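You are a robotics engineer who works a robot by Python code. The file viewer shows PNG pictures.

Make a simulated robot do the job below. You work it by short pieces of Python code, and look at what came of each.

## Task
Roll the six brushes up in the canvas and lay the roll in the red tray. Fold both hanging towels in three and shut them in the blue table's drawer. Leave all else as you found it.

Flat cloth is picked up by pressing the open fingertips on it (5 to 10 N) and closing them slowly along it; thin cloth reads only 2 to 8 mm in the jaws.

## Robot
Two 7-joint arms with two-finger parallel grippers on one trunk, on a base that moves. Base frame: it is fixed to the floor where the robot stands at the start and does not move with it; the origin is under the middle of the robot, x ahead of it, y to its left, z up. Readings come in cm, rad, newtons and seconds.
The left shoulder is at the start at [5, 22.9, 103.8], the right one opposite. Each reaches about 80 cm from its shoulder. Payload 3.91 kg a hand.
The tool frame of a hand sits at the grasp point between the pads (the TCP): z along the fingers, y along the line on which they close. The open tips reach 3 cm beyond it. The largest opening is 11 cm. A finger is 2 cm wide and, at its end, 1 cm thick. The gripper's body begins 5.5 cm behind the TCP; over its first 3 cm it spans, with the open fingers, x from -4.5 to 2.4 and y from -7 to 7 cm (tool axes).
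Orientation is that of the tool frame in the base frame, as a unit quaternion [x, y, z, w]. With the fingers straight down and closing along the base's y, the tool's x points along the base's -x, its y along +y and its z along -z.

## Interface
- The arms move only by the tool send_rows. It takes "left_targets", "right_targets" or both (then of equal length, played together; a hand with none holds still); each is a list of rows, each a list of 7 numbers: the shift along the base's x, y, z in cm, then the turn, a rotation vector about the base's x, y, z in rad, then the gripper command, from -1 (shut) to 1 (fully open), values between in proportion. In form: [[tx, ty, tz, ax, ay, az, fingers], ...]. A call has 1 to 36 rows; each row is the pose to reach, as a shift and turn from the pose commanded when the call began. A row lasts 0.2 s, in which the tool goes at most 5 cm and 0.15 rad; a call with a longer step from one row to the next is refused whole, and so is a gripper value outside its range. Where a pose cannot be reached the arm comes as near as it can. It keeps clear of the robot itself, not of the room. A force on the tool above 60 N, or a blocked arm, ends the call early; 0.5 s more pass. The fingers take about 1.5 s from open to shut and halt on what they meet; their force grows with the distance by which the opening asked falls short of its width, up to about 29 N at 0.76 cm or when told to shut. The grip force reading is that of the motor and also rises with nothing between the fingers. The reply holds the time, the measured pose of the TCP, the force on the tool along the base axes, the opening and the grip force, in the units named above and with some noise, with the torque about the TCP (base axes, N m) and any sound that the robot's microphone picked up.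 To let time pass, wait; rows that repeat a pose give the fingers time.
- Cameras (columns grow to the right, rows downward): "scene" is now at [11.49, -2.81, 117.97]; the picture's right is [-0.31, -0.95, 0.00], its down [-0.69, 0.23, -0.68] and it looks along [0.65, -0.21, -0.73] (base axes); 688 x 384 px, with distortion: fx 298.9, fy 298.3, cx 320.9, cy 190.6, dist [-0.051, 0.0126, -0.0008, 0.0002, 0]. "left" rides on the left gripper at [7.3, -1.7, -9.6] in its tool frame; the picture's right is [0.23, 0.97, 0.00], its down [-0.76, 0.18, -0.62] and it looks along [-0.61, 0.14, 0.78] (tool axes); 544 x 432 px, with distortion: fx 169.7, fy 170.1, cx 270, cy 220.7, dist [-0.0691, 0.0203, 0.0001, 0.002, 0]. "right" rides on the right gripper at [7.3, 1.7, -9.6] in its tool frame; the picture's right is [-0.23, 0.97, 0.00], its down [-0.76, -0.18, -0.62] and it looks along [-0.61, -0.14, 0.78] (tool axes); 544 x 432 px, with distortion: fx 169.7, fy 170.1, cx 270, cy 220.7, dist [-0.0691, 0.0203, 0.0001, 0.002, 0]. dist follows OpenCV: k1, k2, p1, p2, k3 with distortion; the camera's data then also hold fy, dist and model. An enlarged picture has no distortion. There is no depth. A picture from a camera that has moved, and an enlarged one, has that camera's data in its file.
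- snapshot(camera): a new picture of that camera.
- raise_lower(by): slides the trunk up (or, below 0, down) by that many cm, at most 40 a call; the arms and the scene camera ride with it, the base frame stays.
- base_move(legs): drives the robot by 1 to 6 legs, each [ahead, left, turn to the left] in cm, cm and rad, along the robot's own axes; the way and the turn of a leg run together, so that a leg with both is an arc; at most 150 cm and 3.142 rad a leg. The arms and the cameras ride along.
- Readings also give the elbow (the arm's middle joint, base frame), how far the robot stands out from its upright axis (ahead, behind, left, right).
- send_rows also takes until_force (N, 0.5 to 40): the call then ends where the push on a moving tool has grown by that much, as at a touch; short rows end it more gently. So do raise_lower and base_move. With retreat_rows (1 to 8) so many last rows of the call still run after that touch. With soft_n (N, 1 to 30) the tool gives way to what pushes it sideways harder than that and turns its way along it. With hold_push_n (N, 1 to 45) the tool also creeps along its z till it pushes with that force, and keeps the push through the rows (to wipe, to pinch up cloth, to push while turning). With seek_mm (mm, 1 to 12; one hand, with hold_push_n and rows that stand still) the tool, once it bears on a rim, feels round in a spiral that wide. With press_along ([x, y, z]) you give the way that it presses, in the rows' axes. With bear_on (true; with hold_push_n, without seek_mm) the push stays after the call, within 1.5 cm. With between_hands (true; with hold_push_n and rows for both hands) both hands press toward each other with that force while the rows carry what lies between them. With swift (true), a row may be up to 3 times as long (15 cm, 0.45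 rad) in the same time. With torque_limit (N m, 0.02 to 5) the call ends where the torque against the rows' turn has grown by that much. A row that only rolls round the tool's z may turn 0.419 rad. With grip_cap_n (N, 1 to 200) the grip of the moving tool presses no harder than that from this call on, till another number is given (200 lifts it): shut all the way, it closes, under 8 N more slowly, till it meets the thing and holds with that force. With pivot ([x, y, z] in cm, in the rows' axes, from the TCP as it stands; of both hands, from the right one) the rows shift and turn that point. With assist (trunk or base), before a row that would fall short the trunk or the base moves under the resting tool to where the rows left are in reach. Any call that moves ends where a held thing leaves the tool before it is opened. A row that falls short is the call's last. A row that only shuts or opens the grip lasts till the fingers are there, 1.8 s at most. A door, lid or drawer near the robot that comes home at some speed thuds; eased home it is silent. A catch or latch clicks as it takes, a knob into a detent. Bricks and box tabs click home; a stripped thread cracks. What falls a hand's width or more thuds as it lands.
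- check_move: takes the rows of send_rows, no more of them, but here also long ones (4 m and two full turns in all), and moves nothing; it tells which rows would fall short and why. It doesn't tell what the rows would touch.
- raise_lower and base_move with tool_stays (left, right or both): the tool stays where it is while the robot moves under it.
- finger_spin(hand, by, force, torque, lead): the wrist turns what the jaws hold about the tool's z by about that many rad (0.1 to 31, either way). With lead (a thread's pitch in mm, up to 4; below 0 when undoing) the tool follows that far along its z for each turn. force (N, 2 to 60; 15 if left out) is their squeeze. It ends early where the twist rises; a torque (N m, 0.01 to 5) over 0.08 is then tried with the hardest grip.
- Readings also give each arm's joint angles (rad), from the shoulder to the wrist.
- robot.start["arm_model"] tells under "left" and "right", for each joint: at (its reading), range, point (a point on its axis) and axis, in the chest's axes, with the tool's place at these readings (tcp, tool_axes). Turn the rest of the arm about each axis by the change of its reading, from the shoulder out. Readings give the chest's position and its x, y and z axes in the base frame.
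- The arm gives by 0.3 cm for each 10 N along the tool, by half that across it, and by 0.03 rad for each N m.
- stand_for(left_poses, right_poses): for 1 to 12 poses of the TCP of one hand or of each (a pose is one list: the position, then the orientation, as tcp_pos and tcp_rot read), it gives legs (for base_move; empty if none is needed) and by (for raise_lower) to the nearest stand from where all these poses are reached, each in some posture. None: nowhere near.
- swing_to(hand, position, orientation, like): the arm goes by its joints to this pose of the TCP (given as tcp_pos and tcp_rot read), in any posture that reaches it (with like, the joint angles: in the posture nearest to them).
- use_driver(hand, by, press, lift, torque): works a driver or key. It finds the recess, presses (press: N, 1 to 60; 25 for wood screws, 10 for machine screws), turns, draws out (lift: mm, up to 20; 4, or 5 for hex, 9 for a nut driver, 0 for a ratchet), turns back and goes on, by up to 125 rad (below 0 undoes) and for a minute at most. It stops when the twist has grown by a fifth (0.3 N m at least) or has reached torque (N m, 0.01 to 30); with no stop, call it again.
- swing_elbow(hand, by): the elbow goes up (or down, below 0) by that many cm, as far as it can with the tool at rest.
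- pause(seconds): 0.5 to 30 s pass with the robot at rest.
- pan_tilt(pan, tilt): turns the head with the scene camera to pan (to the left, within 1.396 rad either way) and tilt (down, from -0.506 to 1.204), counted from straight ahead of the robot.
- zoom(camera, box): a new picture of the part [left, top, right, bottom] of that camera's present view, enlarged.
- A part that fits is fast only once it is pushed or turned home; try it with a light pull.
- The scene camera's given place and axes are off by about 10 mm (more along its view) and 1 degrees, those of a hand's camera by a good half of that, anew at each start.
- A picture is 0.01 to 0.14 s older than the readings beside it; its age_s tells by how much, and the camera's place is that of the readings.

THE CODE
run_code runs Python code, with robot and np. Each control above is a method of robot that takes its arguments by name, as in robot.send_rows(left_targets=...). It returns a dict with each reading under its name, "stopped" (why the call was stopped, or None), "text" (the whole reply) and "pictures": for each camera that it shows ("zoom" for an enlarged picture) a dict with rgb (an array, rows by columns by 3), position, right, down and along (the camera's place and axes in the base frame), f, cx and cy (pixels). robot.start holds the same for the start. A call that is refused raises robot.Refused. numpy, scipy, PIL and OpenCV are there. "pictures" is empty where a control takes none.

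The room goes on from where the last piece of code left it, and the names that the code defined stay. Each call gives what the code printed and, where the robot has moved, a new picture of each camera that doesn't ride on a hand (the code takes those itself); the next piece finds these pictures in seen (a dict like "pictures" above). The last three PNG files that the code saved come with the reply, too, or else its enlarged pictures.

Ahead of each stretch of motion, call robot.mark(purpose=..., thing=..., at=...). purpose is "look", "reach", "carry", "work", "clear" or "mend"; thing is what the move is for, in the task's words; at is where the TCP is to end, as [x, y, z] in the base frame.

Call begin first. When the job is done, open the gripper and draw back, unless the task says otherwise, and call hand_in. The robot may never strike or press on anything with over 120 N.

Request:
begin()

```text
The code runs in /workdir/runs/start0.
time_s: 0.0
left_tcp_pos: [45.12, 2.04, 94.19]
left_tcp_rot: [-0.003, 1.0, 0.003, -0.001]
left_ft_force: [0.0, 0.0, 0.0]
left_ft_torque: [0.0, 0.0, 0.0]
left_opening: 11.0
left_grasp_force: 0.0
left_joint angles: [1.845, 0.291, -1.628, 1.555, -1.309, 1.602, -1.876]
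left_elbow: [34.19, 29.9, 111.91]
right_tcp_pos: [37.21, -27.1, 87.96]
right_tcp_rot: [0.001, 1.0, -0.004, -0.002]
right_ft_force: [0.0, 0.0, 0.0]
right_ft_torque: [0.0, 0.0, 0.0]
right_opening: 11.0
right_grasp_force: 0.0
right_joint angles: [-0.518, 2.384, 0.36, 2.145, -1.084, 0.991, -2.351]
right_elbow: [17.99, -43.71, 122.8]
trunk travel left (down, up): [-25.8, 24.5]
robot x, y, heading: [0.01, -0.28, 0.003]
stands out: [50.0, 30.0, 36.0, 51.0]
chest position: [-0.0, -0.02, 103.81]
chest axes: [[1.0, 0.0, 0.0], [0.0, 1.0, 0.0], [0.0, 0.0, 1.0]]
head pan, tilt: [-0.318, 0.817]
at 0 s; pictures: scene
```

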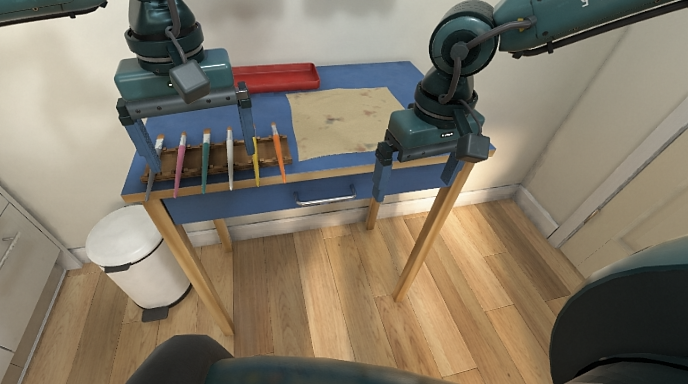

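```python
import numpy as np, cv2, json
from PIL import Image
print(robot.start.keys())
print({k:v for k,v in robot.start['pictures']['scene'].items() if k!='rgb'})
print(robot.start['arm_model'])
def save(p,name,s=1):
    im=Image.fromarray(p['rgb'] if isinstance(p,dict) else p)
    if s!=1: im=im.resize((int(im.width*s),int(im.height*s)),Image.LANCZOS)
    im.save(name)
z=robot.zoom(camera='scene',box=[110,40,510,240]); print(z['text'])
save(z['pictures']['zoom'],'z.png')
l=robot.snapshot(camera='left'); r=robot.snapshot(camera='right')
save(l['pictures']['left'],'l.png',2); save(r['pictures']['right'],'r.png',2)
print(l['text'])
```

```text
dict_keys(['stopped', 'text', 'time_s', 'left_tcp_pos', 'left_tcp_rot', 'left_ft_force', 'left_ft_torque', 'left_opening', 'left_grasp_force', 'left_joint angles', 'left_elbow', 'right_tcp_pos', 'right_tcp_rot', 'right_ft_force', 'right_ft_torque', 'right_opening', 'right_grasp_force', 'right_joint angles', 'right_elbow', 'trunk travel left (down, up)', 'robot x, y, heading', 'stands out', 'chest position', 'chest axes', 'head pan, tilt', 'pictures', 'arm_model'])
{'position': array([ 11.49,  -2.81, 117.97]), 'right': array([-0.3118, -0.9501,  0.    ]), 'down': array([-0.6932,  0.2275, -0.6839]), 'along': array([ 0.6499, -0.2132, -0.7295]), 'f': 298.9, 'cx': 320.9, 'cy': 190.6, 'fy': 298.3, 'dist': array([-0.051 ,  0.0126, -0.0008,  0.0002,  0.    ]), 'model': 'radial', 'age_s': 0.053}
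{'left': {'at': [1.84534, 0.29147, -1.62874, 1.55596, -1.30847, 1.60221, -1.87623], 'range': [[-1.15192, 2.96706], [-0.40143, 2.56563], [-2.56563, 2.56563], [0.03491, 2.51327], [-2.86234, 2.86234], [-2.00713, 2.00713], [-3.00197, 3.00197]], 'point': [[5.0, 16.46, 0.0], [5.0, 22.9, 0.0], [13.57, 25.57, 2.41], [34.17, 29.89, 8.09], [38.93, 21.36, 8.86], [45.17, 1.94, 9.38], [45.16, 1.97, 3.88]], 'axis': [[0.0, -1.0, 0.0], [-0.271, 0.0, 0.9626], [-0.922, -0.2873, -0.2596], [0.2545, 0.0556, -0.9655], [-0.3055, 0.9518, -0.0258], [0.9521, 0.3056, 0.0001], [0.0017, -0.0054, 1.0]], 'slides': [False, False, False, False, False, False, False], 'tcp': [45.13, 2.04, -9.62], 'tool_axes': [[-1.0, -0.0051, 0.0016], [-0.0051, 1.0, 0.0054], [-0.0017, 0.0054, -1.0]]}, 'right': {'at': [-0.51889, 2.38342, 0.36006, 2.14484, -1.08367, 0.99065, -2.35166], 'range': [[-1.15192, 2.96706], [-0.40143, 2.56563], [-2.56563, 2.56563], [0.03491, 2.51327], [-2.86234, 2.86234], [-2.00713, 2.00713], [-3.00197, 3.00197]], 'point': [[5.0, -16.46, 0.0], [5.0, -22.9, 0.0], [8.35, -29.29, 5.86], [18.03, -43.7, 19.04], [25.29, -38.93, 14.49], [37.28, -26.93, 3.16], [37.25, -26.98, -2.34]], 'axis': [[0.0, -1.0, 0.0], [-0.8683, 0.0, 0.496], [0.3601, -0.6876, 0.6305], [0.0132, 0.6796, 0.7335], [0.5877, 0.5882, -0.5556], [-0.7088, 0.7054, -0.0028], [-0.0043, -0.0083, -1.0]], 'slides': [False, False, False, False, False, False, False], 'tcp': [37.19, -27.09, -15.84], 'tool_axes': [[-1.0, 0.0022, 0.0043], [0.0022, 1.0, -0.0083], [-0.0043, -0.0083, -1.0]]}}
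1.67 times; it has an f, cx and cy of its own
taken
at 0 s; pictures: z.png, l.png, r.png
```

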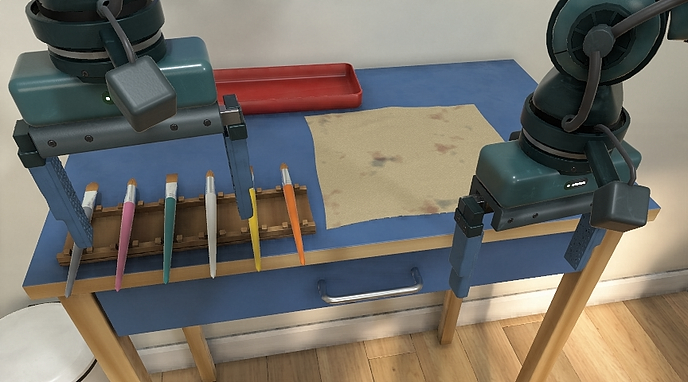

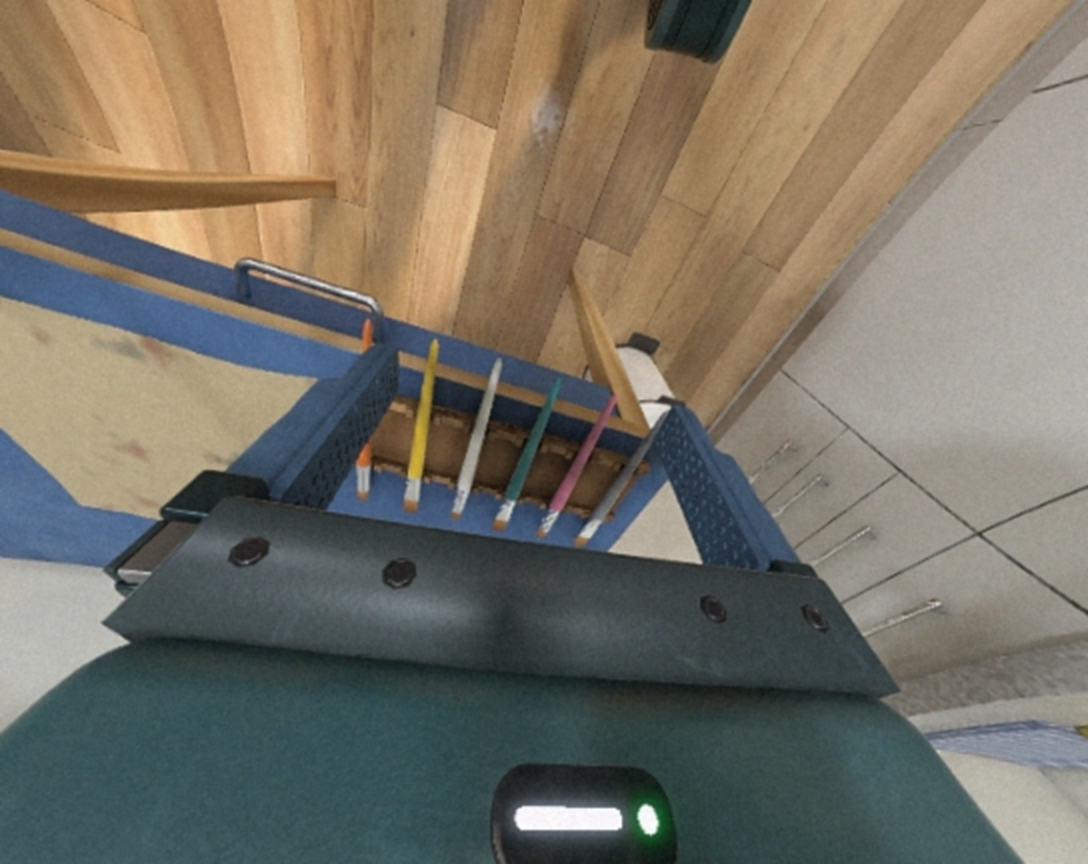

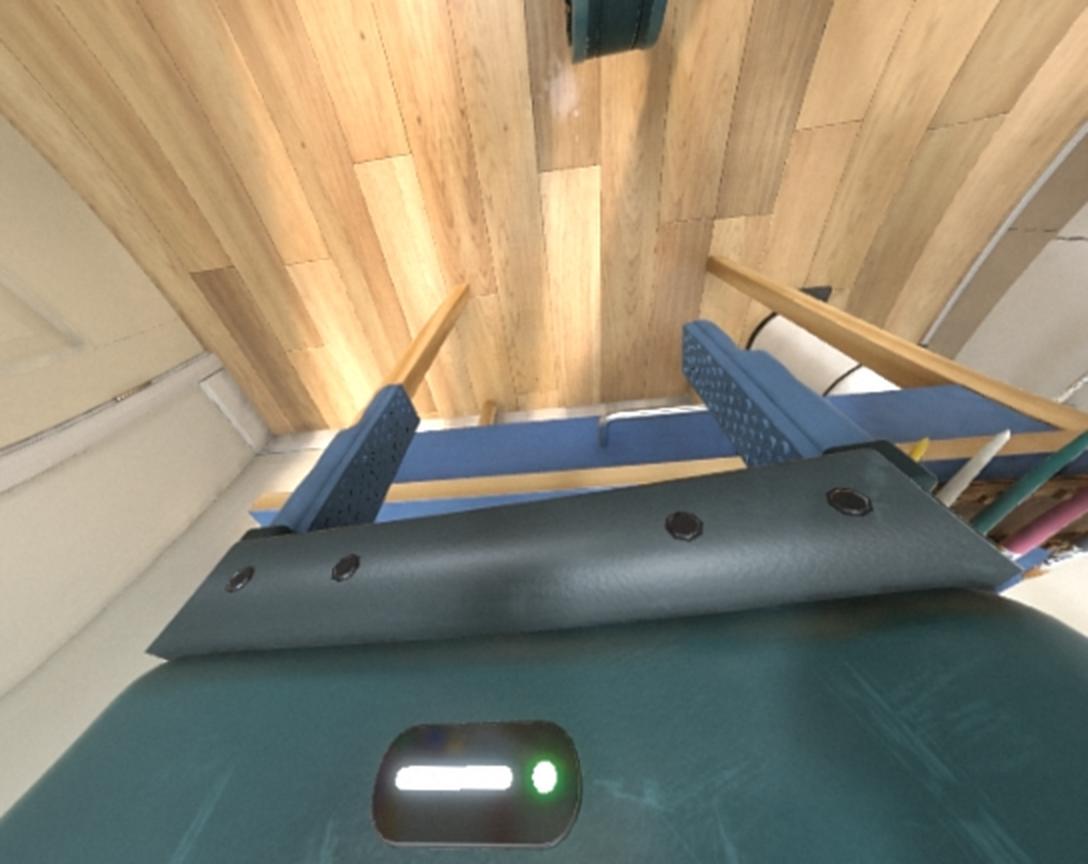

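```python
robot.mark(purpose='look',thing='hanging towels',at=[45,2,94])
a=robot.pan_tilt(pan=1.2,tilt=0.35); print(a['text'])
save(a['pictures']['scene'],'a.png',2)
A_left=a['pictures']['scene']
```

```text
time_s: 2.0
left_tcp_pos: [45.13, 2.04, 94.19]
left_tcp_rot: [-0.003, 1.0, 0.003, -0.001]
left_ft_force: [0.0, 0.1, -0.1]
left_ft_torque: [-0.01, 0.0, 0.0]
left_opening: 11.0
left_grasp_force: 0.1
left_joint angles: [1.845, 0.291, -1.628, 1.555, -1.309, 1.602, -1.876]
left_elbow: [34.19, 29.9, 111.91]
right_tcp_pos: [37.2, -27.1, 87.96]
right_tcp_rot: [0.001, 1.0, -0.004, -0.002]
right_ft_force: [0.0, 0.0, 0.1]
right_ft_torque: [0.0, -0.01, 0.0]
right_opening: 11.0
right_grasp_force: 0.0
right_joint angles: [-0.518, 2.384, 0.36, 2.145, -1.084, 0.991, -2.351]
right_elbow: [17.99, -43.71, 122.8]
trunk travel left (down, up): [-25.8, 24.5]
robot x, y, heading: [0.01, -0.28, 0.003]
stands out: [50.0, 30.0, 36.0, 51.0]
chest position: [-0.0, -0.02, 103.81]
chest axes: [[1.0, 0.0, 0.0], [0.0, 1.0, 0.0], [0.0, 0.0, 1.0]]
head pan, tilt: [1.201, 0.353]
Traceback (most recent call last):
  File "code2", line 4, in <module>
    save(a['pictures']['scene'],'a.png',2)
         ~~~~~~~~~~~~~^^^^^^^^^
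KeyError: 'scene'
at 2 s; pictures: scene
```

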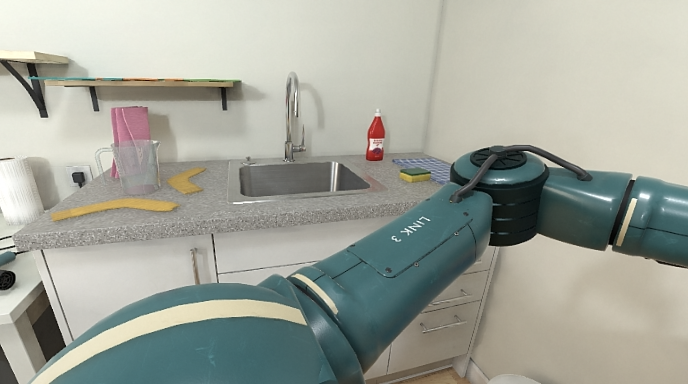

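```python
S1=seen['scene']
print({k:v for k,v in S1.items() if k!='rgb'})
z=robot.zoom(camera='scene',box=[0,40,260,250]); save(z['pictures']['zoom'],'z1.png',1.5)
z=robot.zoom(camera='scene',box=[330,90,500,210]); save(z['pictures']['zoom'],'z2.png',1.5)
```

```text
{'position': array([  6.8 ,  10.  , 122.65]), 'right': array([ 0.9326, -0.361 ,  0.    ]), 'down': array([-0.1245, -0.3217, -0.9386]), 'along': array([ 0.3388,  0.8754, -0.3449]), 'f': 298.9, 'cx': 320.9, 'cy': 190.6, 'fy': 298.3, 'dist': array([-0.051 ,  0.0126, -0.0008,  0.0002,  0.    ]), 'model': 'radial', 'age_s': 0.033}
at 2 s; pictures: z1.png, z2.png
```

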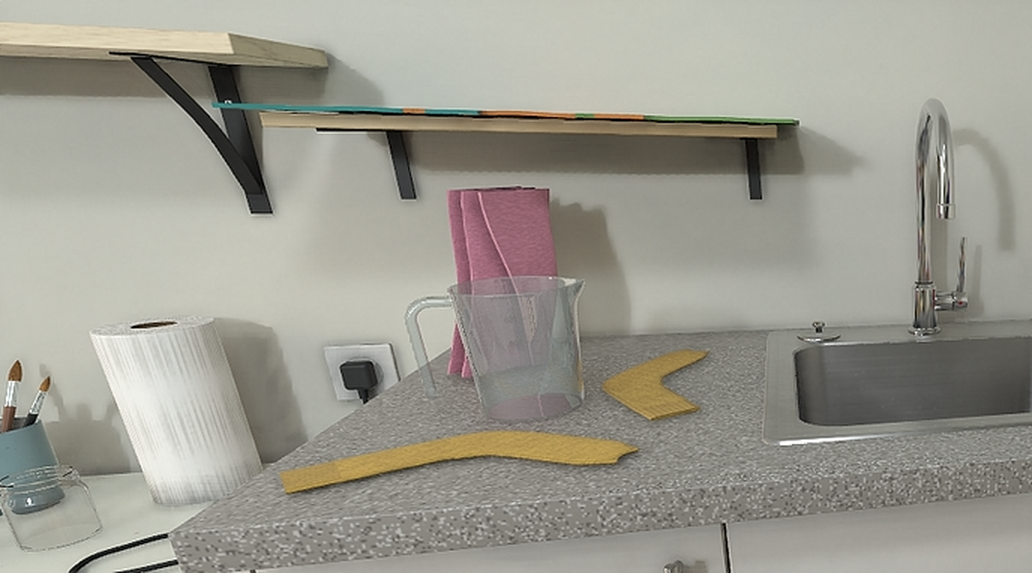

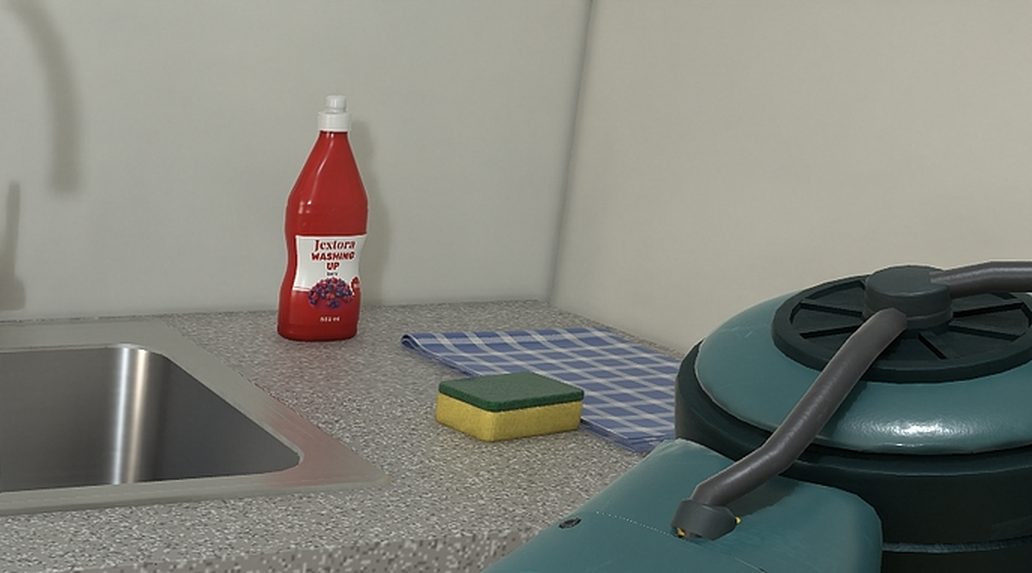

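```python
a=robot.pan_tilt(pan=-1.39,tilt=0.35)
s=robot.snapshot(camera='scene')['pictures']['scene']; S2=s
save(s,'a.png',2)
```

```text
at 5 s; pictures: scene, a.png
```

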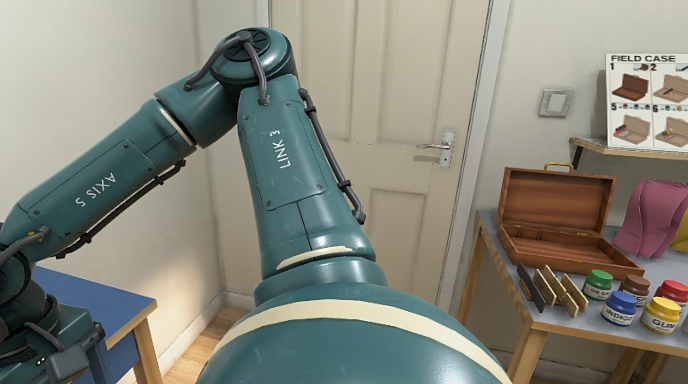

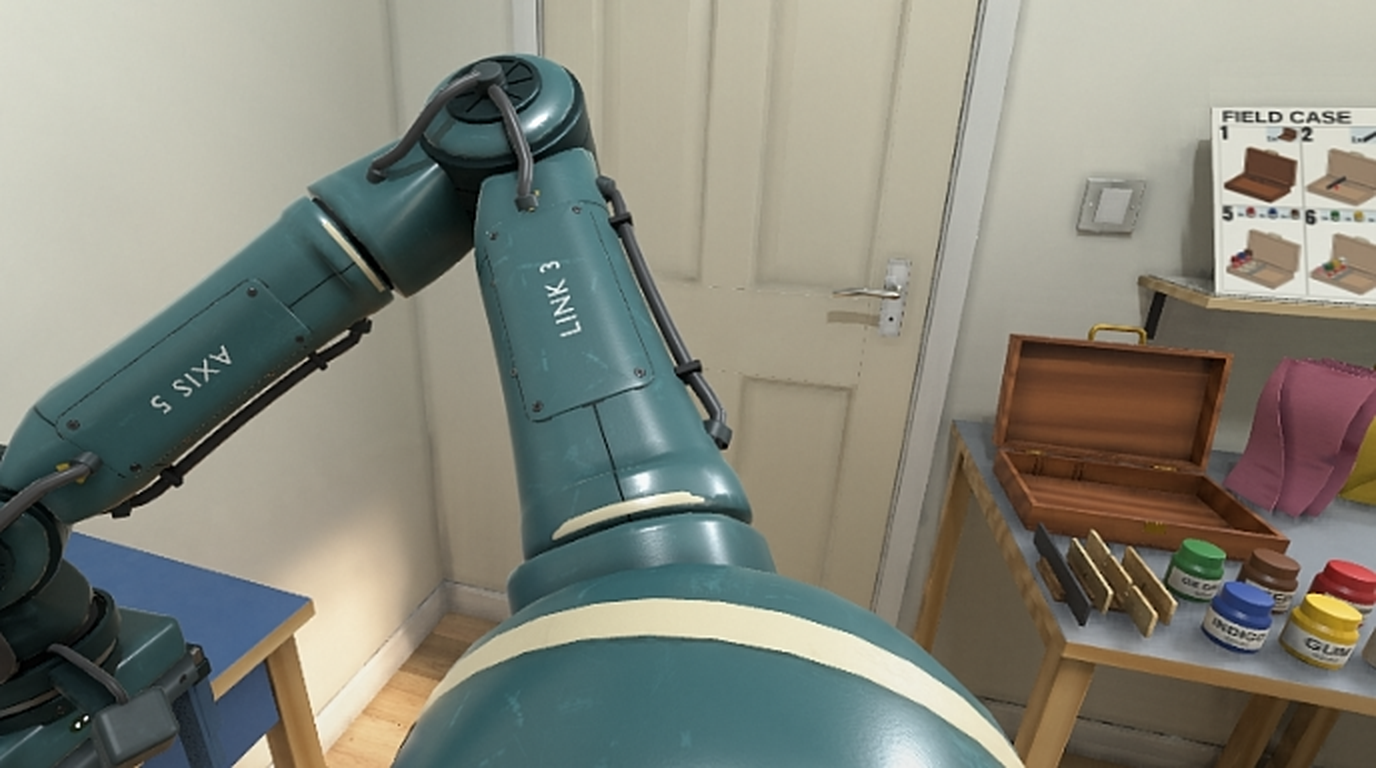

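```python
S0=robot.start['pictures']['scene']
robot.mark(purpose='look',thing='six brushes and canvas',at=[45,2,94])
a=robot.pan_tilt(pan=-0.2,tilt=0.8)
s=robot.snapshot(camera='scene')['pictures']['scene']; S3=s
print({k:v for k,v in s.items() if k!='rgb'})
z1=robot.zoom(camera='scene',box=[150,100,350,220])['pictures']['zoom']; save(z1,'z1.png',2)
z2=robot.zoom(camera='scene',box=[300,70,500,190])['pictures']['zoom']; save(z2,'z2.png',2)
print({k:v for k,v in z1.items() if k!='rgb'}, z1['rgb'].shape)
```

```text
{'position': array([ 11.87,  -1.83, 118.14]), 'right': array([-0.2   , -0.9798,  0.    ]), 'down': array([-0.7019,  0.1433, -0.6978]), 'along': array([ 0.6837, -0.1395, -0.7163]), 'f': 298.9, 'cx': 320.9, 'cy': 190.6, 'fy': 298.3, 'dist': array([-0.051 ,  0.0126, -0.0008,  0.0002,  0.    ]), 'model': 'radial', 'age_s': 0.028}
{'position': array([ 11.87,  -1.83, 118.14]), 'right': array([-0.2   , -0.9798,  0.    ]), 'down': array([-0.7019,  0.1433, -0.6978]), 'along': array([ 0.6837, -0.1395, -0.7163]), 'f': 932.7, 'cx': 570.4, 'cy': 288.5, 'age_s': 0.028} (382, 688, 3)
at 7 s; pictures: scene, z1.png, z2.png
```

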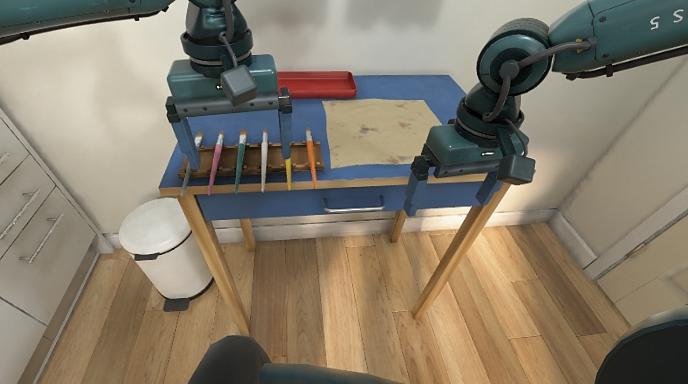

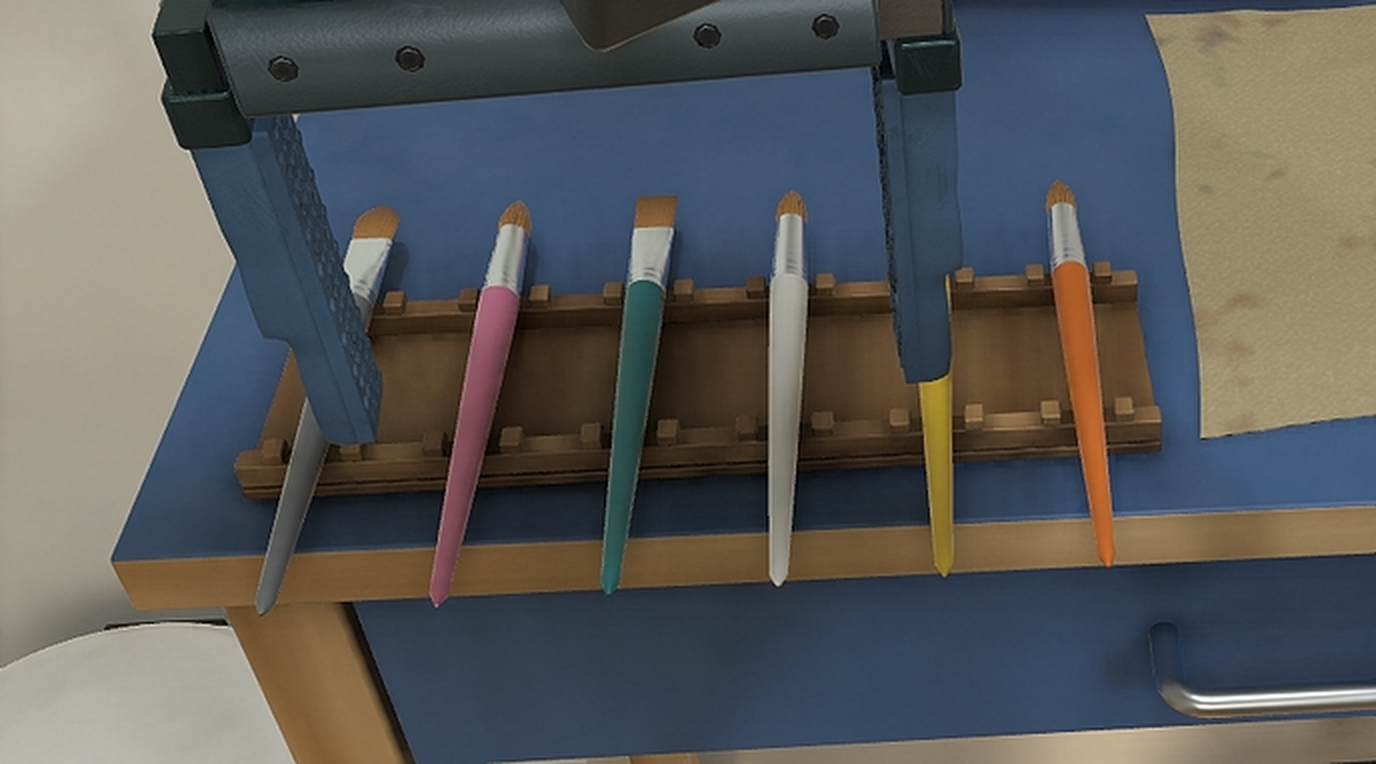

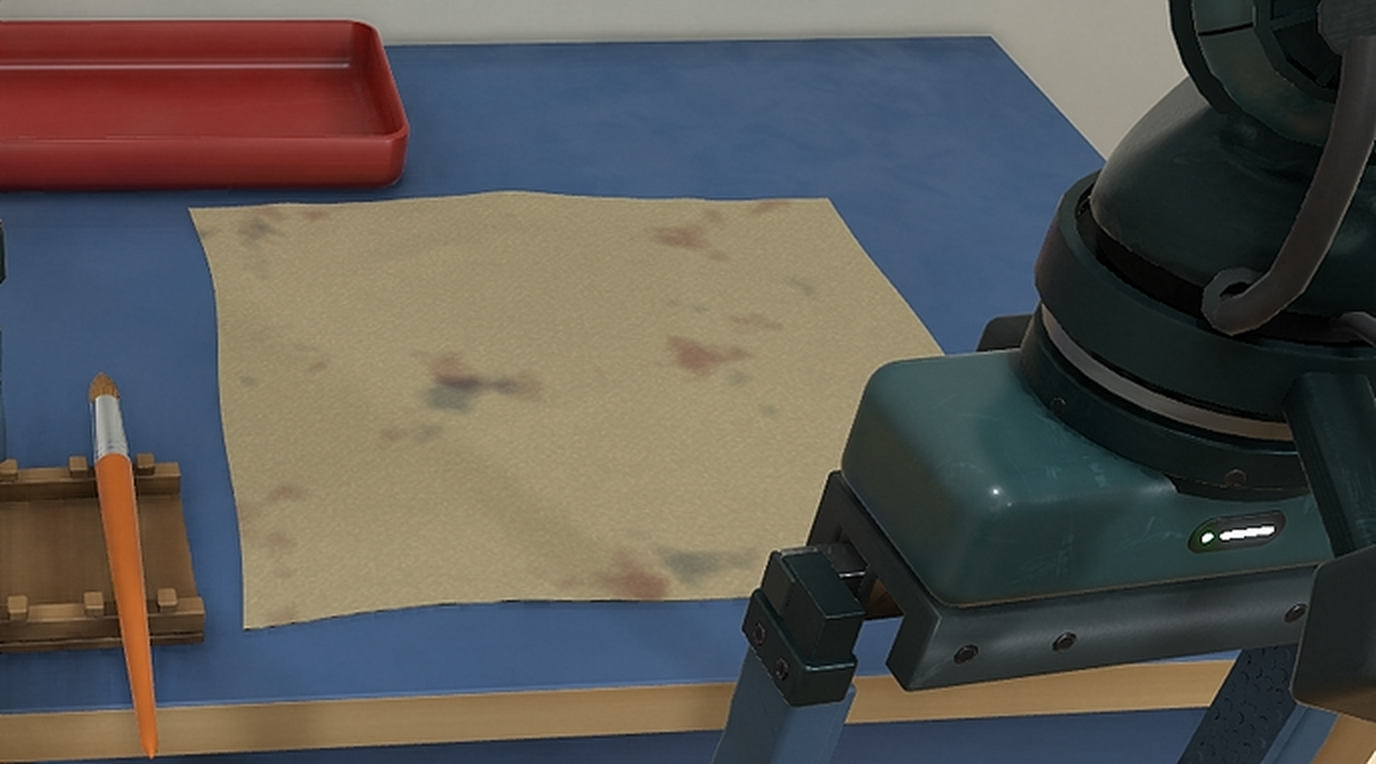

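```python
from scipy.spatial.transform import Rotation as R
def ray(p,u,v):
    fx=p['f']; fy=p.get('fy',fx)
    if 'dist' in p:
        K=np.array([[fx,0,p['cx']],[0,fy,p['cy']],[0,0,1.]])
        xy=cv2.undistortPointsIter(np.array([[[u,v]]],float),K,np.array(p['dist'],float),None,None,(3,100,1e-9))[0,0]
    else: xy=[(u-p['cx'])/fx,(v-p['cy'])/fy]
    d=xy[0]*np.array(p['right'])+xy[1]*np.array(p['down'])+np.array(p['along'])
    return np.array(p['position'],float),d/np.linalg.norm(d)
def onz(p,u,v,z,s=1):
    o,d=ray(p,(u+.5)/s-.5,(v+.5)/s-.5); return o+d*(z-o[2])/d[2]
def onplane(p,u,v,P,n,s=1):
    o,d=ray(p,(u+.5)/s-.5,(v+.5)/s-.5); return o+d*np.dot(np.array(P)-o,n)/np.dot(d,n)
def tri(*obs):
    A=np.zeros((3,3));b=np.zeros(3);rs=[]
    for p,u,v,s in obs:
        o,d=ray(p,(u+.5)/s-.5,(v+.5)/s-.5);M=np.eye(3)-np.outer(d,d);A+=M;b+=M@o;rs.append((o,M))
    X=np.linalg.solve(A,b);return X,[round(float(np.linalg.norm(M@(X-o))),2) for o,M in rs]
def proj(p,X):
    X=np.atleast_2d(X)-np.array(p['position'])
    c=np.stack([X@np.array(p['right']),X@np.array(p['down']),X@np.array(p['along'])],1)
    x=c[:,0]/c[:,2];y=c[:,1]/c[:,2]
    if 'dist' in p:
        k1,k2,p1,p2,k3=p['dist'];r2=x*x+y*y;f=1+k1*r2+k2*r2**2+k3*r2**3
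        x,y=x*f+2*p1*x*y+p2*(r2+2*x*x),y*f+p1*(r2+2*y*y)+2*p2*x*y
    return np.stack([x*p['f']+p['cx'],y*p.get('fy',p['f'])+p['cy']],1)
np.set_printoptions(precision=2,suppress=True,linewidth=150)
L0=l['pictures']['left'];R0=r['pictures']['right']
zl=robot.zoom(camera='left',box=[150,140,350,290])['pictures']['zoom']; save(zl,'zl.png',2)
print(zl['rgb'].shape)
for n,a,b in [('or',(368,320),(1109,566)),('ye',(434,340),(946,576)),('wh',(499,358),(779,585)),('te',(559,378),(609,594)),('pi',(614,397),(437,606))]:
    print(n,tri((L0,*a,2),(z1,*b,2)))
```

```text
(435, 544, 3)
or (array([47.03, -8.36, 82.24]), [0.34, 0.34])
ye (array([47.49, -4.06, 82.24]), [0.41, 0.41])
wh (array([47.89,  0.33, 82.26]), [0.41, 0.41])
te (array([48.79,  4.83, 81.75]), [0.45, 0.45])
pi (array([49.92,  9.6 , 80.94]), [0.46, 0.46])
at 7 s; pictures: zl.png
```

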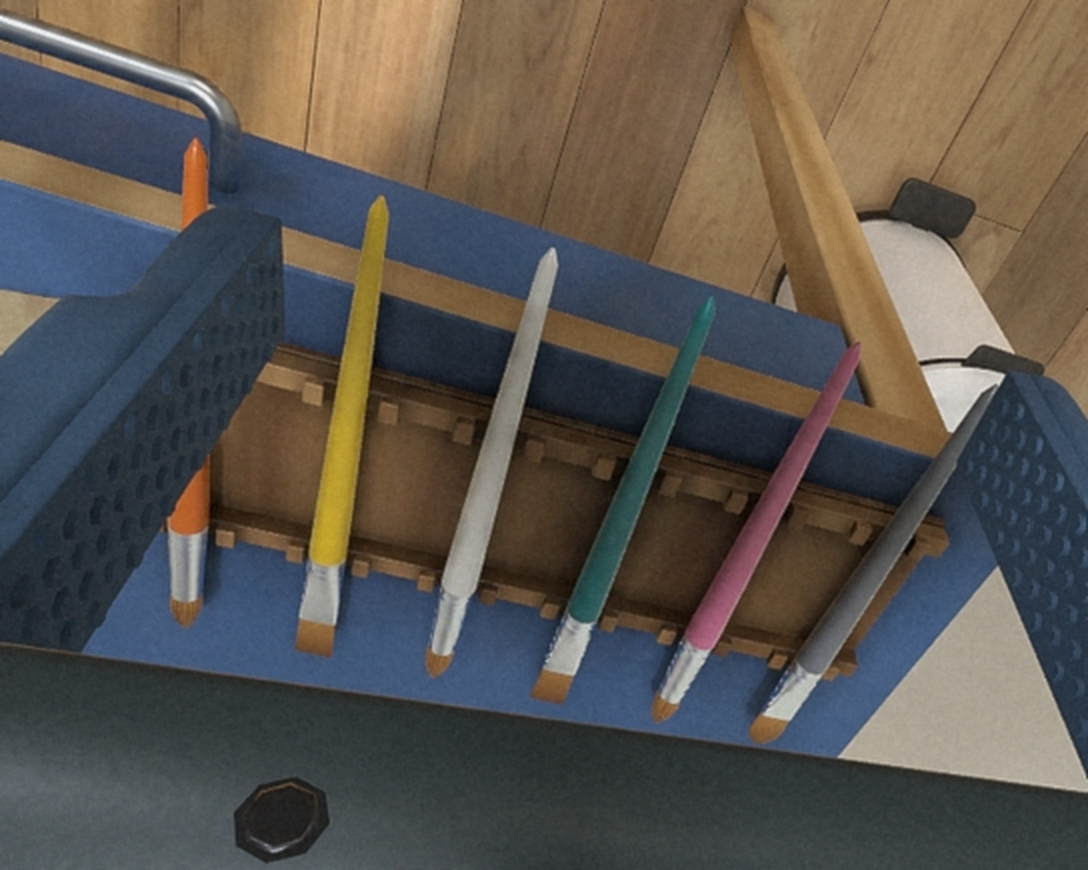

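```python
pts={'or_t':((196,138),(1109,566)),'ye_t':((381,196),(946,576)),'wh_t':((554,248),(779,585)),'te_t':((711,297),(609,594)),'pi_t':((858,342),(437,606)),'gr_t':((995,386),(261,614)),
'or_h':((186,627),(1059,180)),'wh_h':((435,677),(792,190)),'te_h':((549,701),(657,196)),'pi_h':((658,722),(519,200)),'gr_h':((762,743),(382,207)),
'corner_top':((962,462),(112,561))}
for n,(a,b) in pts.items(): print(n,tri((zl,*a,2),(z1,*b,2)))
# floor points
print('leg foot', tri((zl,750,8,2),(S3,249,335,1)), tri((R0,712,262,2),(S3,249,335,1)))
print('leg foot r', tri((L0,335,187,2),(S3,418,318,1)), tri((R0,464,287,2),(S3,418,318,1)))
print('canvas corner', tri((L0,78,505,2),(z2,829,198,2)))
print('table corner R', tri((R0,250,512,2),(S0,495,150,1)))
for z in (76,78,80):
    print(z,[onz(z2,u,v,z,2)[:2] for u,v in [(189,209),(829,198),(245,630),(750,598),(990,37)]],onz(z1,112,561,z,2)[:2],onz(z1,1376,507,z,2)[:2],onz(S0,495,150,z)[:2])
```

```text
or_t (array([46.96, -8.33, 82.28]), [0.32, 0.32])
ye_t (array([47.45, -4.01, 82.24]), [0.35, 0.35])
wh_t (array([47.94,  0.38, 82.19]), [0.36, 0.36])
te_t (array([48.58,  4.82, 81.96]), [0.42, 0.42])
pi_t (array([49.34,  9.43, 81.51]), [0.44, 0.44])
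gr_t (array([50.01, 14.11, 81.34]), [0.46, 0.46])
or_h (array([63.16, -9.59, 83.73]), [0.14, 0.14])
wh_h (array([61.46, -1.15, 85.62]), [0.19, 0.19])
te_h (array([63.47,  2.87, 84.53]), [0.32, 0.32])
pi_h (array([68.78,  7.99, 81.2 ]), [0.37, 0.37])
gr_h (array([70.16, 12.92, 80.6 ]), [0.31, 0.31])
corner_top (array([56.18, 18.68, 77.5 ]), [2.09, 2.09])
leg foot (array([55.38, 16.17, -0.71]), [1.1, 1.1]) (array([ 60.06,  19.36, -13.72]), [0.02, 0.02])
leg foot r (array([ 50.2 , -51.08,  -5.03]), [0.86, 0.86]) (array([ 50.91, -54.06, -11.99]), [1.47, 1.47])
canvas corner (array([ 74.39, -41.17,  80.76]), [0.39, 0.39])
table corner R (array([ 38.45, -41.5 ,  87.6 ]), [0.1, 0.1])
76 [array([ 86.33, -17.25]), array([ 81.51, -45.78]), array([ 58.13, -13.39]), array([ 56.25, -30.97]), array([ 95.2, -61.1])] [59.36 21.9 ] [ 53.71 -18.21] [ 48.56 -56.17]
78 [array([ 82.79, -16.52]), array([ 78.2, -43.7]), array([ 55.93, -12.84]), array([ 54.14, -29.59]), array([ 91.24, -58.28])] [57.11 20.77] [ 51.73 -17.43] [ 46.8  -53.62]
80 [array([ 79.26, -15.79]), array([ 74.9 , -41.61]), array([ 53.74, -12.29]), array([ 52.04, -28.21]), array([ 87.29, -55.47])] [54.85 19.65] [ 49.74 -16.66] [ 45.03 -51.08]
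at 7 s; pictures: none, as the robot has not moved
```

```python
print('wheel L',onz(L0,680,58,5,2),onz(L0,715,62,5,2),'wheel R',onz(R0,575,62,5,2),onz(R0,655,45,5,2))
print('legs S3',[onz(S3,u,v,0) for u,v in [(247,335),(418,318),(250,251),(395,242)]])
print('legs L0',onz(L0,575,268,0,2),onz(L0,335,187,0,2),' R0',onz(R0,712,262,0,2),onz(R0,464,287,0,2))
print('bin',onz(S3,178,310,0), 'wall',onz(S3,300,238,0),onz(S3,550,222,0), 'cab', onz(S3,100,255,0),onz(S3,30,380,0),'door',onz(S3,595,281,0),onz(S3,680,320,0))
zt=79
print('tray',[onz(z2,u,v,zt+h,2) for u,v,h in [(400,183,0),(408,135,3),(372,22,3),(0,190,0)]])
from scipy.spatial.transform import Rotation as R
def Rz(a): return R.from_rotvec([0,0,a])
DOWN=R.from_quat([0,1,0,0])
def pose(p,yaw=0): return list(map(float,p))+list(map(float,(Rz(yaw)*DOWN).as_quat()))
th=-0.138
o=robot.stand_for(left_poses=[pose([60,13,84],th),pose([60,-20,84],th-1.57),pose([78,-23,83],th-1.57),pose([55,-20,83],th-1.57)],right_poses=[pose([76,-38,83],th+1.57),pose([53,-35,83],th+1.57)])
print(o['text'])
o=robot.stand_for(left_poses=[pose([60,13,84],th),pose([88,-5,86],th-1.57)])
print(o['text'])
```

```text
wheel L [11.42 23.42  5.  ] [10.26 30.6   5.  ] wheel R [ 13.02 -15.55   5.  ] [14.37 -0.76  5.  ]
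legs S3 [array([55.21, 17.91,  0.  ]), array([ 48.21, -48.24,  -0.  ]), array([92.86, 15.15,  0.  ]), array([ 84.17, -52.45,   0.  ])]
legs L0 [55.07 14.99  0.  ] [ 49.98 -49.55   0.  ]  R0 [56.33 13.84  0.  ] [ 47.73 -51.87   0.  ]
bin [70.21 44.99 -0.  ] wall [95.54 -8.69  0.  ] [  78.96 -135.41    0.  ] cab [103.98  84.55   0.  ] [53.68 94.02  0.  ] door [  46.05 -131.55    0.  ] [  24.24 -151.63    0.  ]
tray [array([ 81.37, -25.37,  79.  ]), array([ 79.77, -24.98,  82.  ]), array([ 90.24, -26.38,  82.  ]), array([84.18, -8.65, 79.  ])]
legs: [[30.0, -15.0, 0.0], [0.0, 0.0, -0.262]]
by: 10.0
legs: [[30.0, -22.5, 0.0], [0.0, 0.0, -0.262]]
by: 0.0
at 7 s; pictures: scene
```

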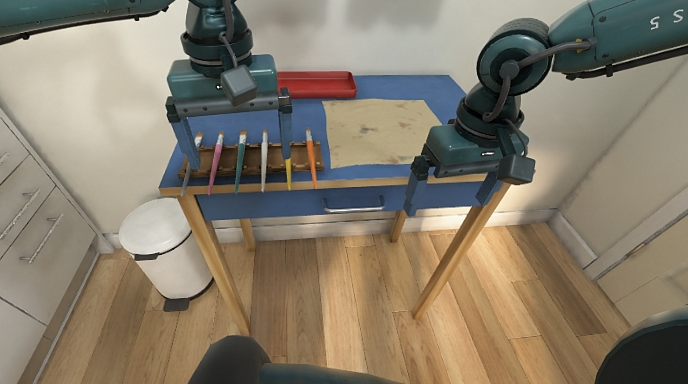

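```python
st=robot.start
def toolpts(st,h,P):
    return np.array(st[h+'_tcp_pos'])+R.from_quat(st[h+'_tcp_rot']).apply(P)
P=np.array([[1,5.5,3],[1,6.5,3],[1,-5.5,3],[1,-6.5,3],[-1,5.5,3],[-1,-5.5,3]])
print(toolpts(st,'left',P)); print(proj(z1,toolpts(st,'left',P))*2)
print(proj(zl,toolpts(st,'left',P))*2)
print(proj(S3,toolpts(st,'right',P)))
z3=robot.zoom(camera='scene',box=[390,150,520,230])['pictures']['zoom']
def draw(p,X,name,s=2,col=(255,0,0)):
    im=cv2.resize(p['rgb'],None,fx=s,fy=s,interpolation=cv2.INTER_CUBIC).copy()
    for q in proj(p,np.array(X,float)):
        cv2.drawMarker(im,(int(round((q[0]+.5)*s-.5)),int(round((q[1]+.5)*s-.5))),col,cv2.MARKER_CROSS,12,1)
    Image.fromarray(im).save(name)
draw(z3,toolpts(st,'right',P),'a.png'); draw(z1,toolpts(st,'left',P),'b.png'); draw(zl,toolpts(st,'left',P),'c.png')
print(proj(z3,toolpts(st,'right',P))*2)
```

```text
[[44.08  7.55 91.23]
 [44.08  8.55 91.23]
 [44.15 -3.45 91.16]
 [44.15 -4.45 91.15]
 [46.08  7.56 91.22]
 [46.15 -3.44 91.16]]
[[411.56 461.17]
 [363.04 467.45]
 [922.52 395.05]
 [966.99 389.29]
 [417.12 401.9 ]
 [911.6  340.12]]
[[ 998.69  363.8 ]
 [1054.27  375.44]
 [ 307.81  219.14]
 [ 236.75  204.27]
 [ 947.16  457.55]
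 [ 309.58  335.44]]
[[420.82 212.96]
 [414.42 214.06]
 [487.78 201.31]
 [493.56 200.29]
 [415.18 202.98]
 [480.48 192.06]]
[[ 352.78  597.29]
 [ 292.15  607.5 ]
 [ 996.03  489.02]
 [1052.43  479.53]
 [ 299.06  503.21]
 [ 924.81  401.15]]
at 7 s; pictures: a.png, b.png, c.png
```

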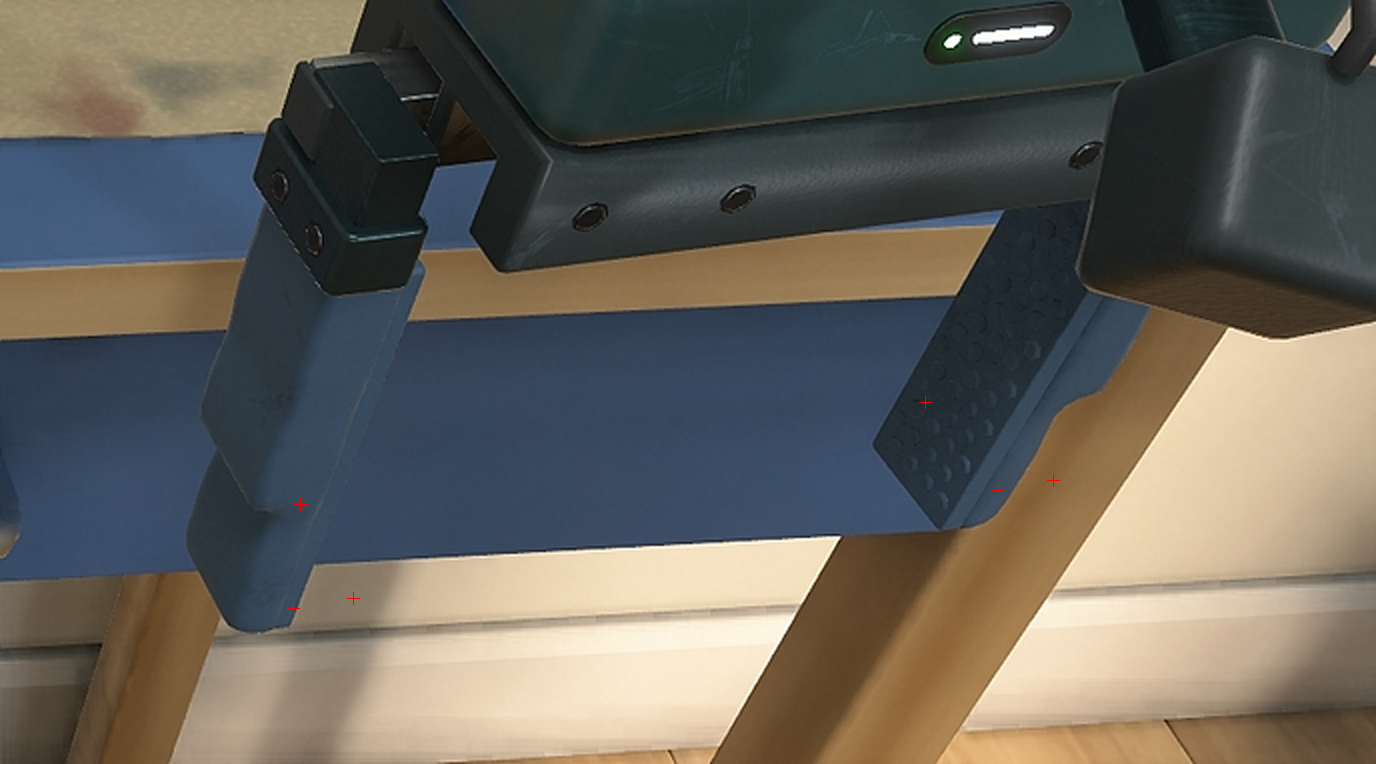

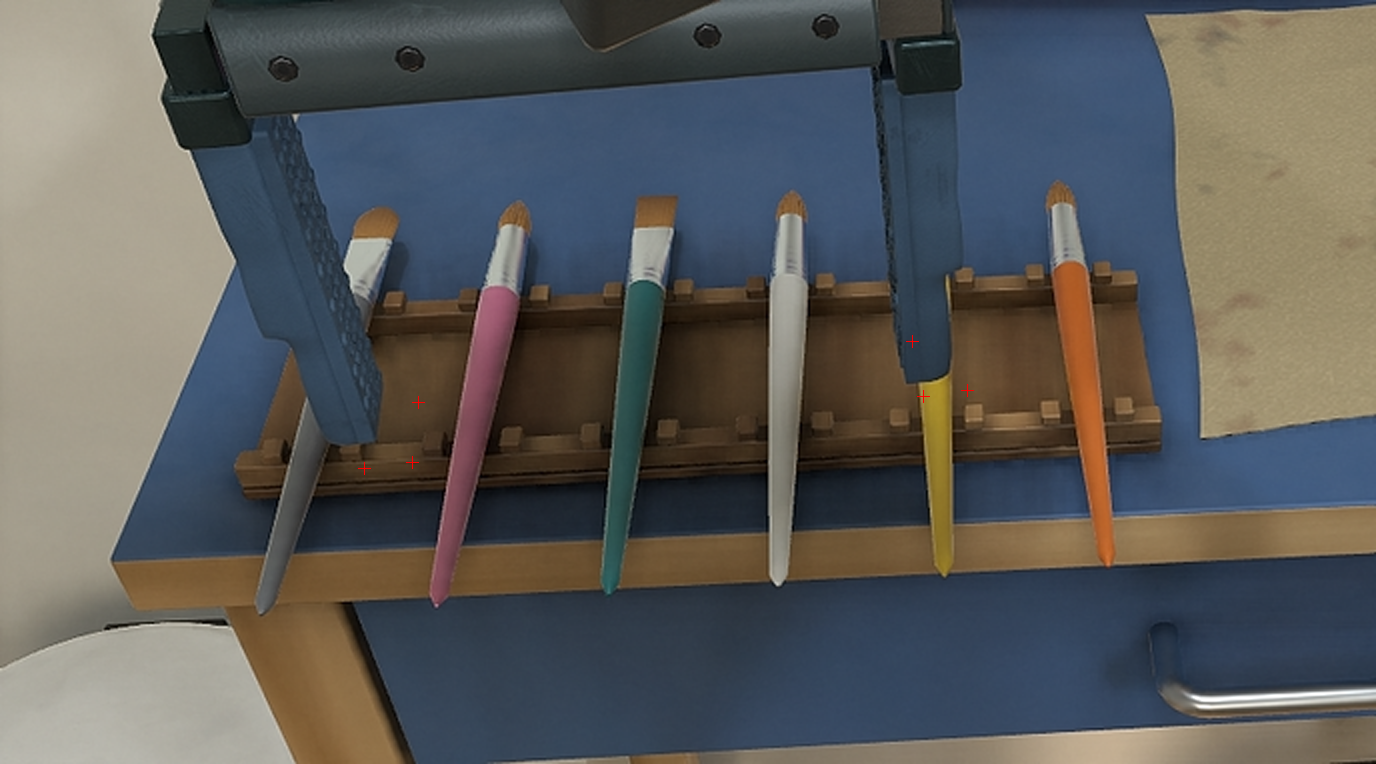

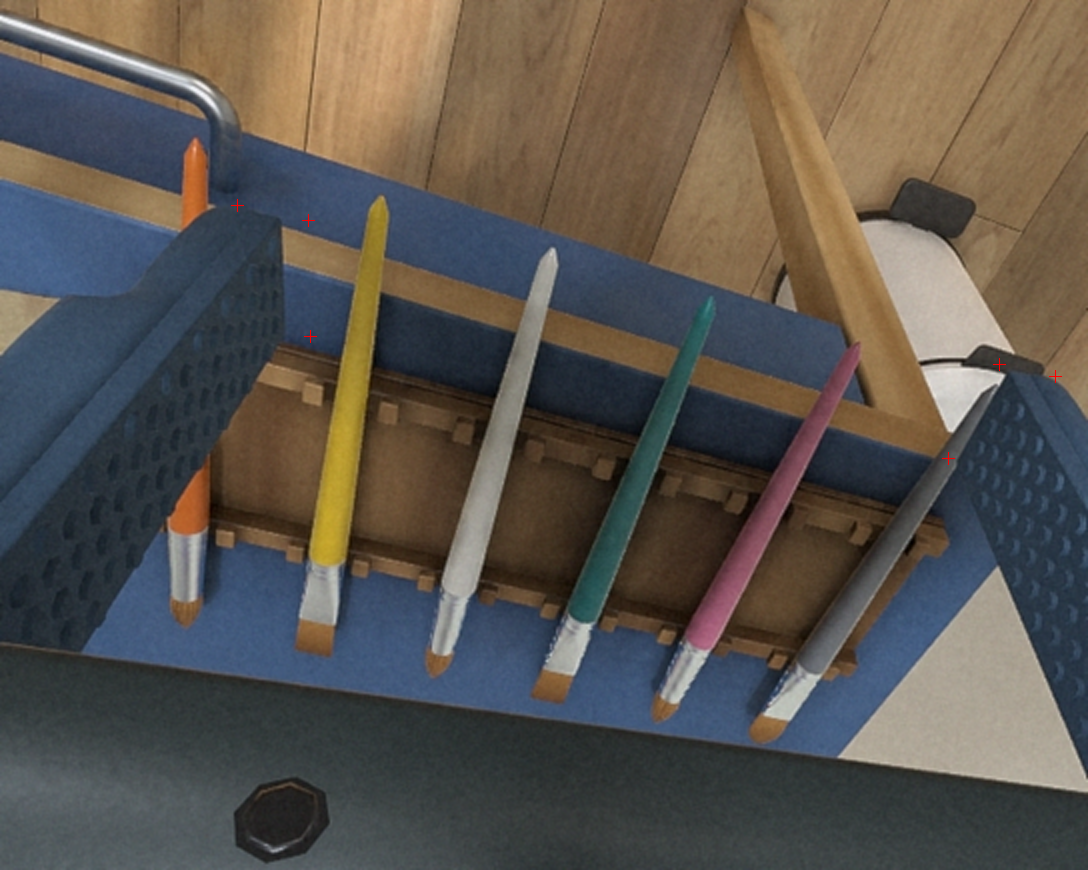

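```python
ST=robot.start
def upd(o,show=True):
    global ST
    ST=o
    if show:
        print('t',o['time_s'],'stopped',o['stopped'],'base',o.get('robot x, y, heading'),'chest z',o['chest position'][2])
        for h in ('left','right'):
            print(' ',h,np.array(o[h+'_tcp_pos']),np.round(o[h+'_tcp_rot'],3).tolist(),'F',np.array(o[h+'_ft_force']),'open',o[h+'_opening'],'grip',o[h+'_grasp_force'])
        ex=[x for x in o['text'].split('\n') if x.split(':')[0] not in o or x.startswith('sound')]
        if ex: print('  >>',ex)
    return o
def leg_to(x,y,h,cur=None):
    cx,cy,ch=cur if cur is not None else ST['robot x, y, heading']
    d=Rz(-ch).apply([x-cx,y-cy,0])[:2]; t=h-ch
    if abs(t)>1e-4:
        M=np.array([[np.sin(t),np.cos(t)-1],[1-np.cos(t),np.sin(t)]])/t
        d=np.linalg.solve(M,d)
    return [float(d[0]),float(d[1]),float(t)]
robot.mark(purpose='reach',thing='six brushes',at=[68,-16,102])
upd(robot.raise_lower(by=8))
upd(robot.base_move(legs=[leg_to(22.5,-12.5,-0.125)]))
print(ST['stands out'])
def snap(c): return robot.snapshot(camera=c)['pictures'][c]
def zoom(c,box): return robot.zoom(camera=c,box=[float(b) for b in box])['pictures']['zoom']
L1=snap('left');R1=snap('right');S4=snap('scene');ST1=ST
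save(L1,'l.png',2);save(R1,'r.png',2)
```

```text
t 8.1 stopped None base [0.01, -0.28, 0.003] chest z 111.86
  left [ 45.15   2.06 102.06] [-0.003, 1.0, 0.003, -0.001] F [ 0.1  0.  -0.2] open 11.0 grip 0.1
  right [ 37.14 -27.08  95.86] [0.001, 1.0, -0.004, -0.003] F [-0.1 -0.4  0. ] open 11.0 grip 0.2
t 10.2 stopped None base [22.25, -12.15, -0.133] chest z 111.86
  left [ 67.38 -15.97 102.17] [0.062, 0.998, 0.003, -0.001] F [0.2 0.2 0. ] open 11.0 grip 0.1
  right [ 55.73 -43.82  95.93] [0.065, 0.998, -0.004, -0.003] F [-0.2 -0.3 -0.2] open 11.0 grip 0.1
[50.0, 30.0, 36.0, 51.0]
at 10 s; pictures: scene, l.png, r.png
```

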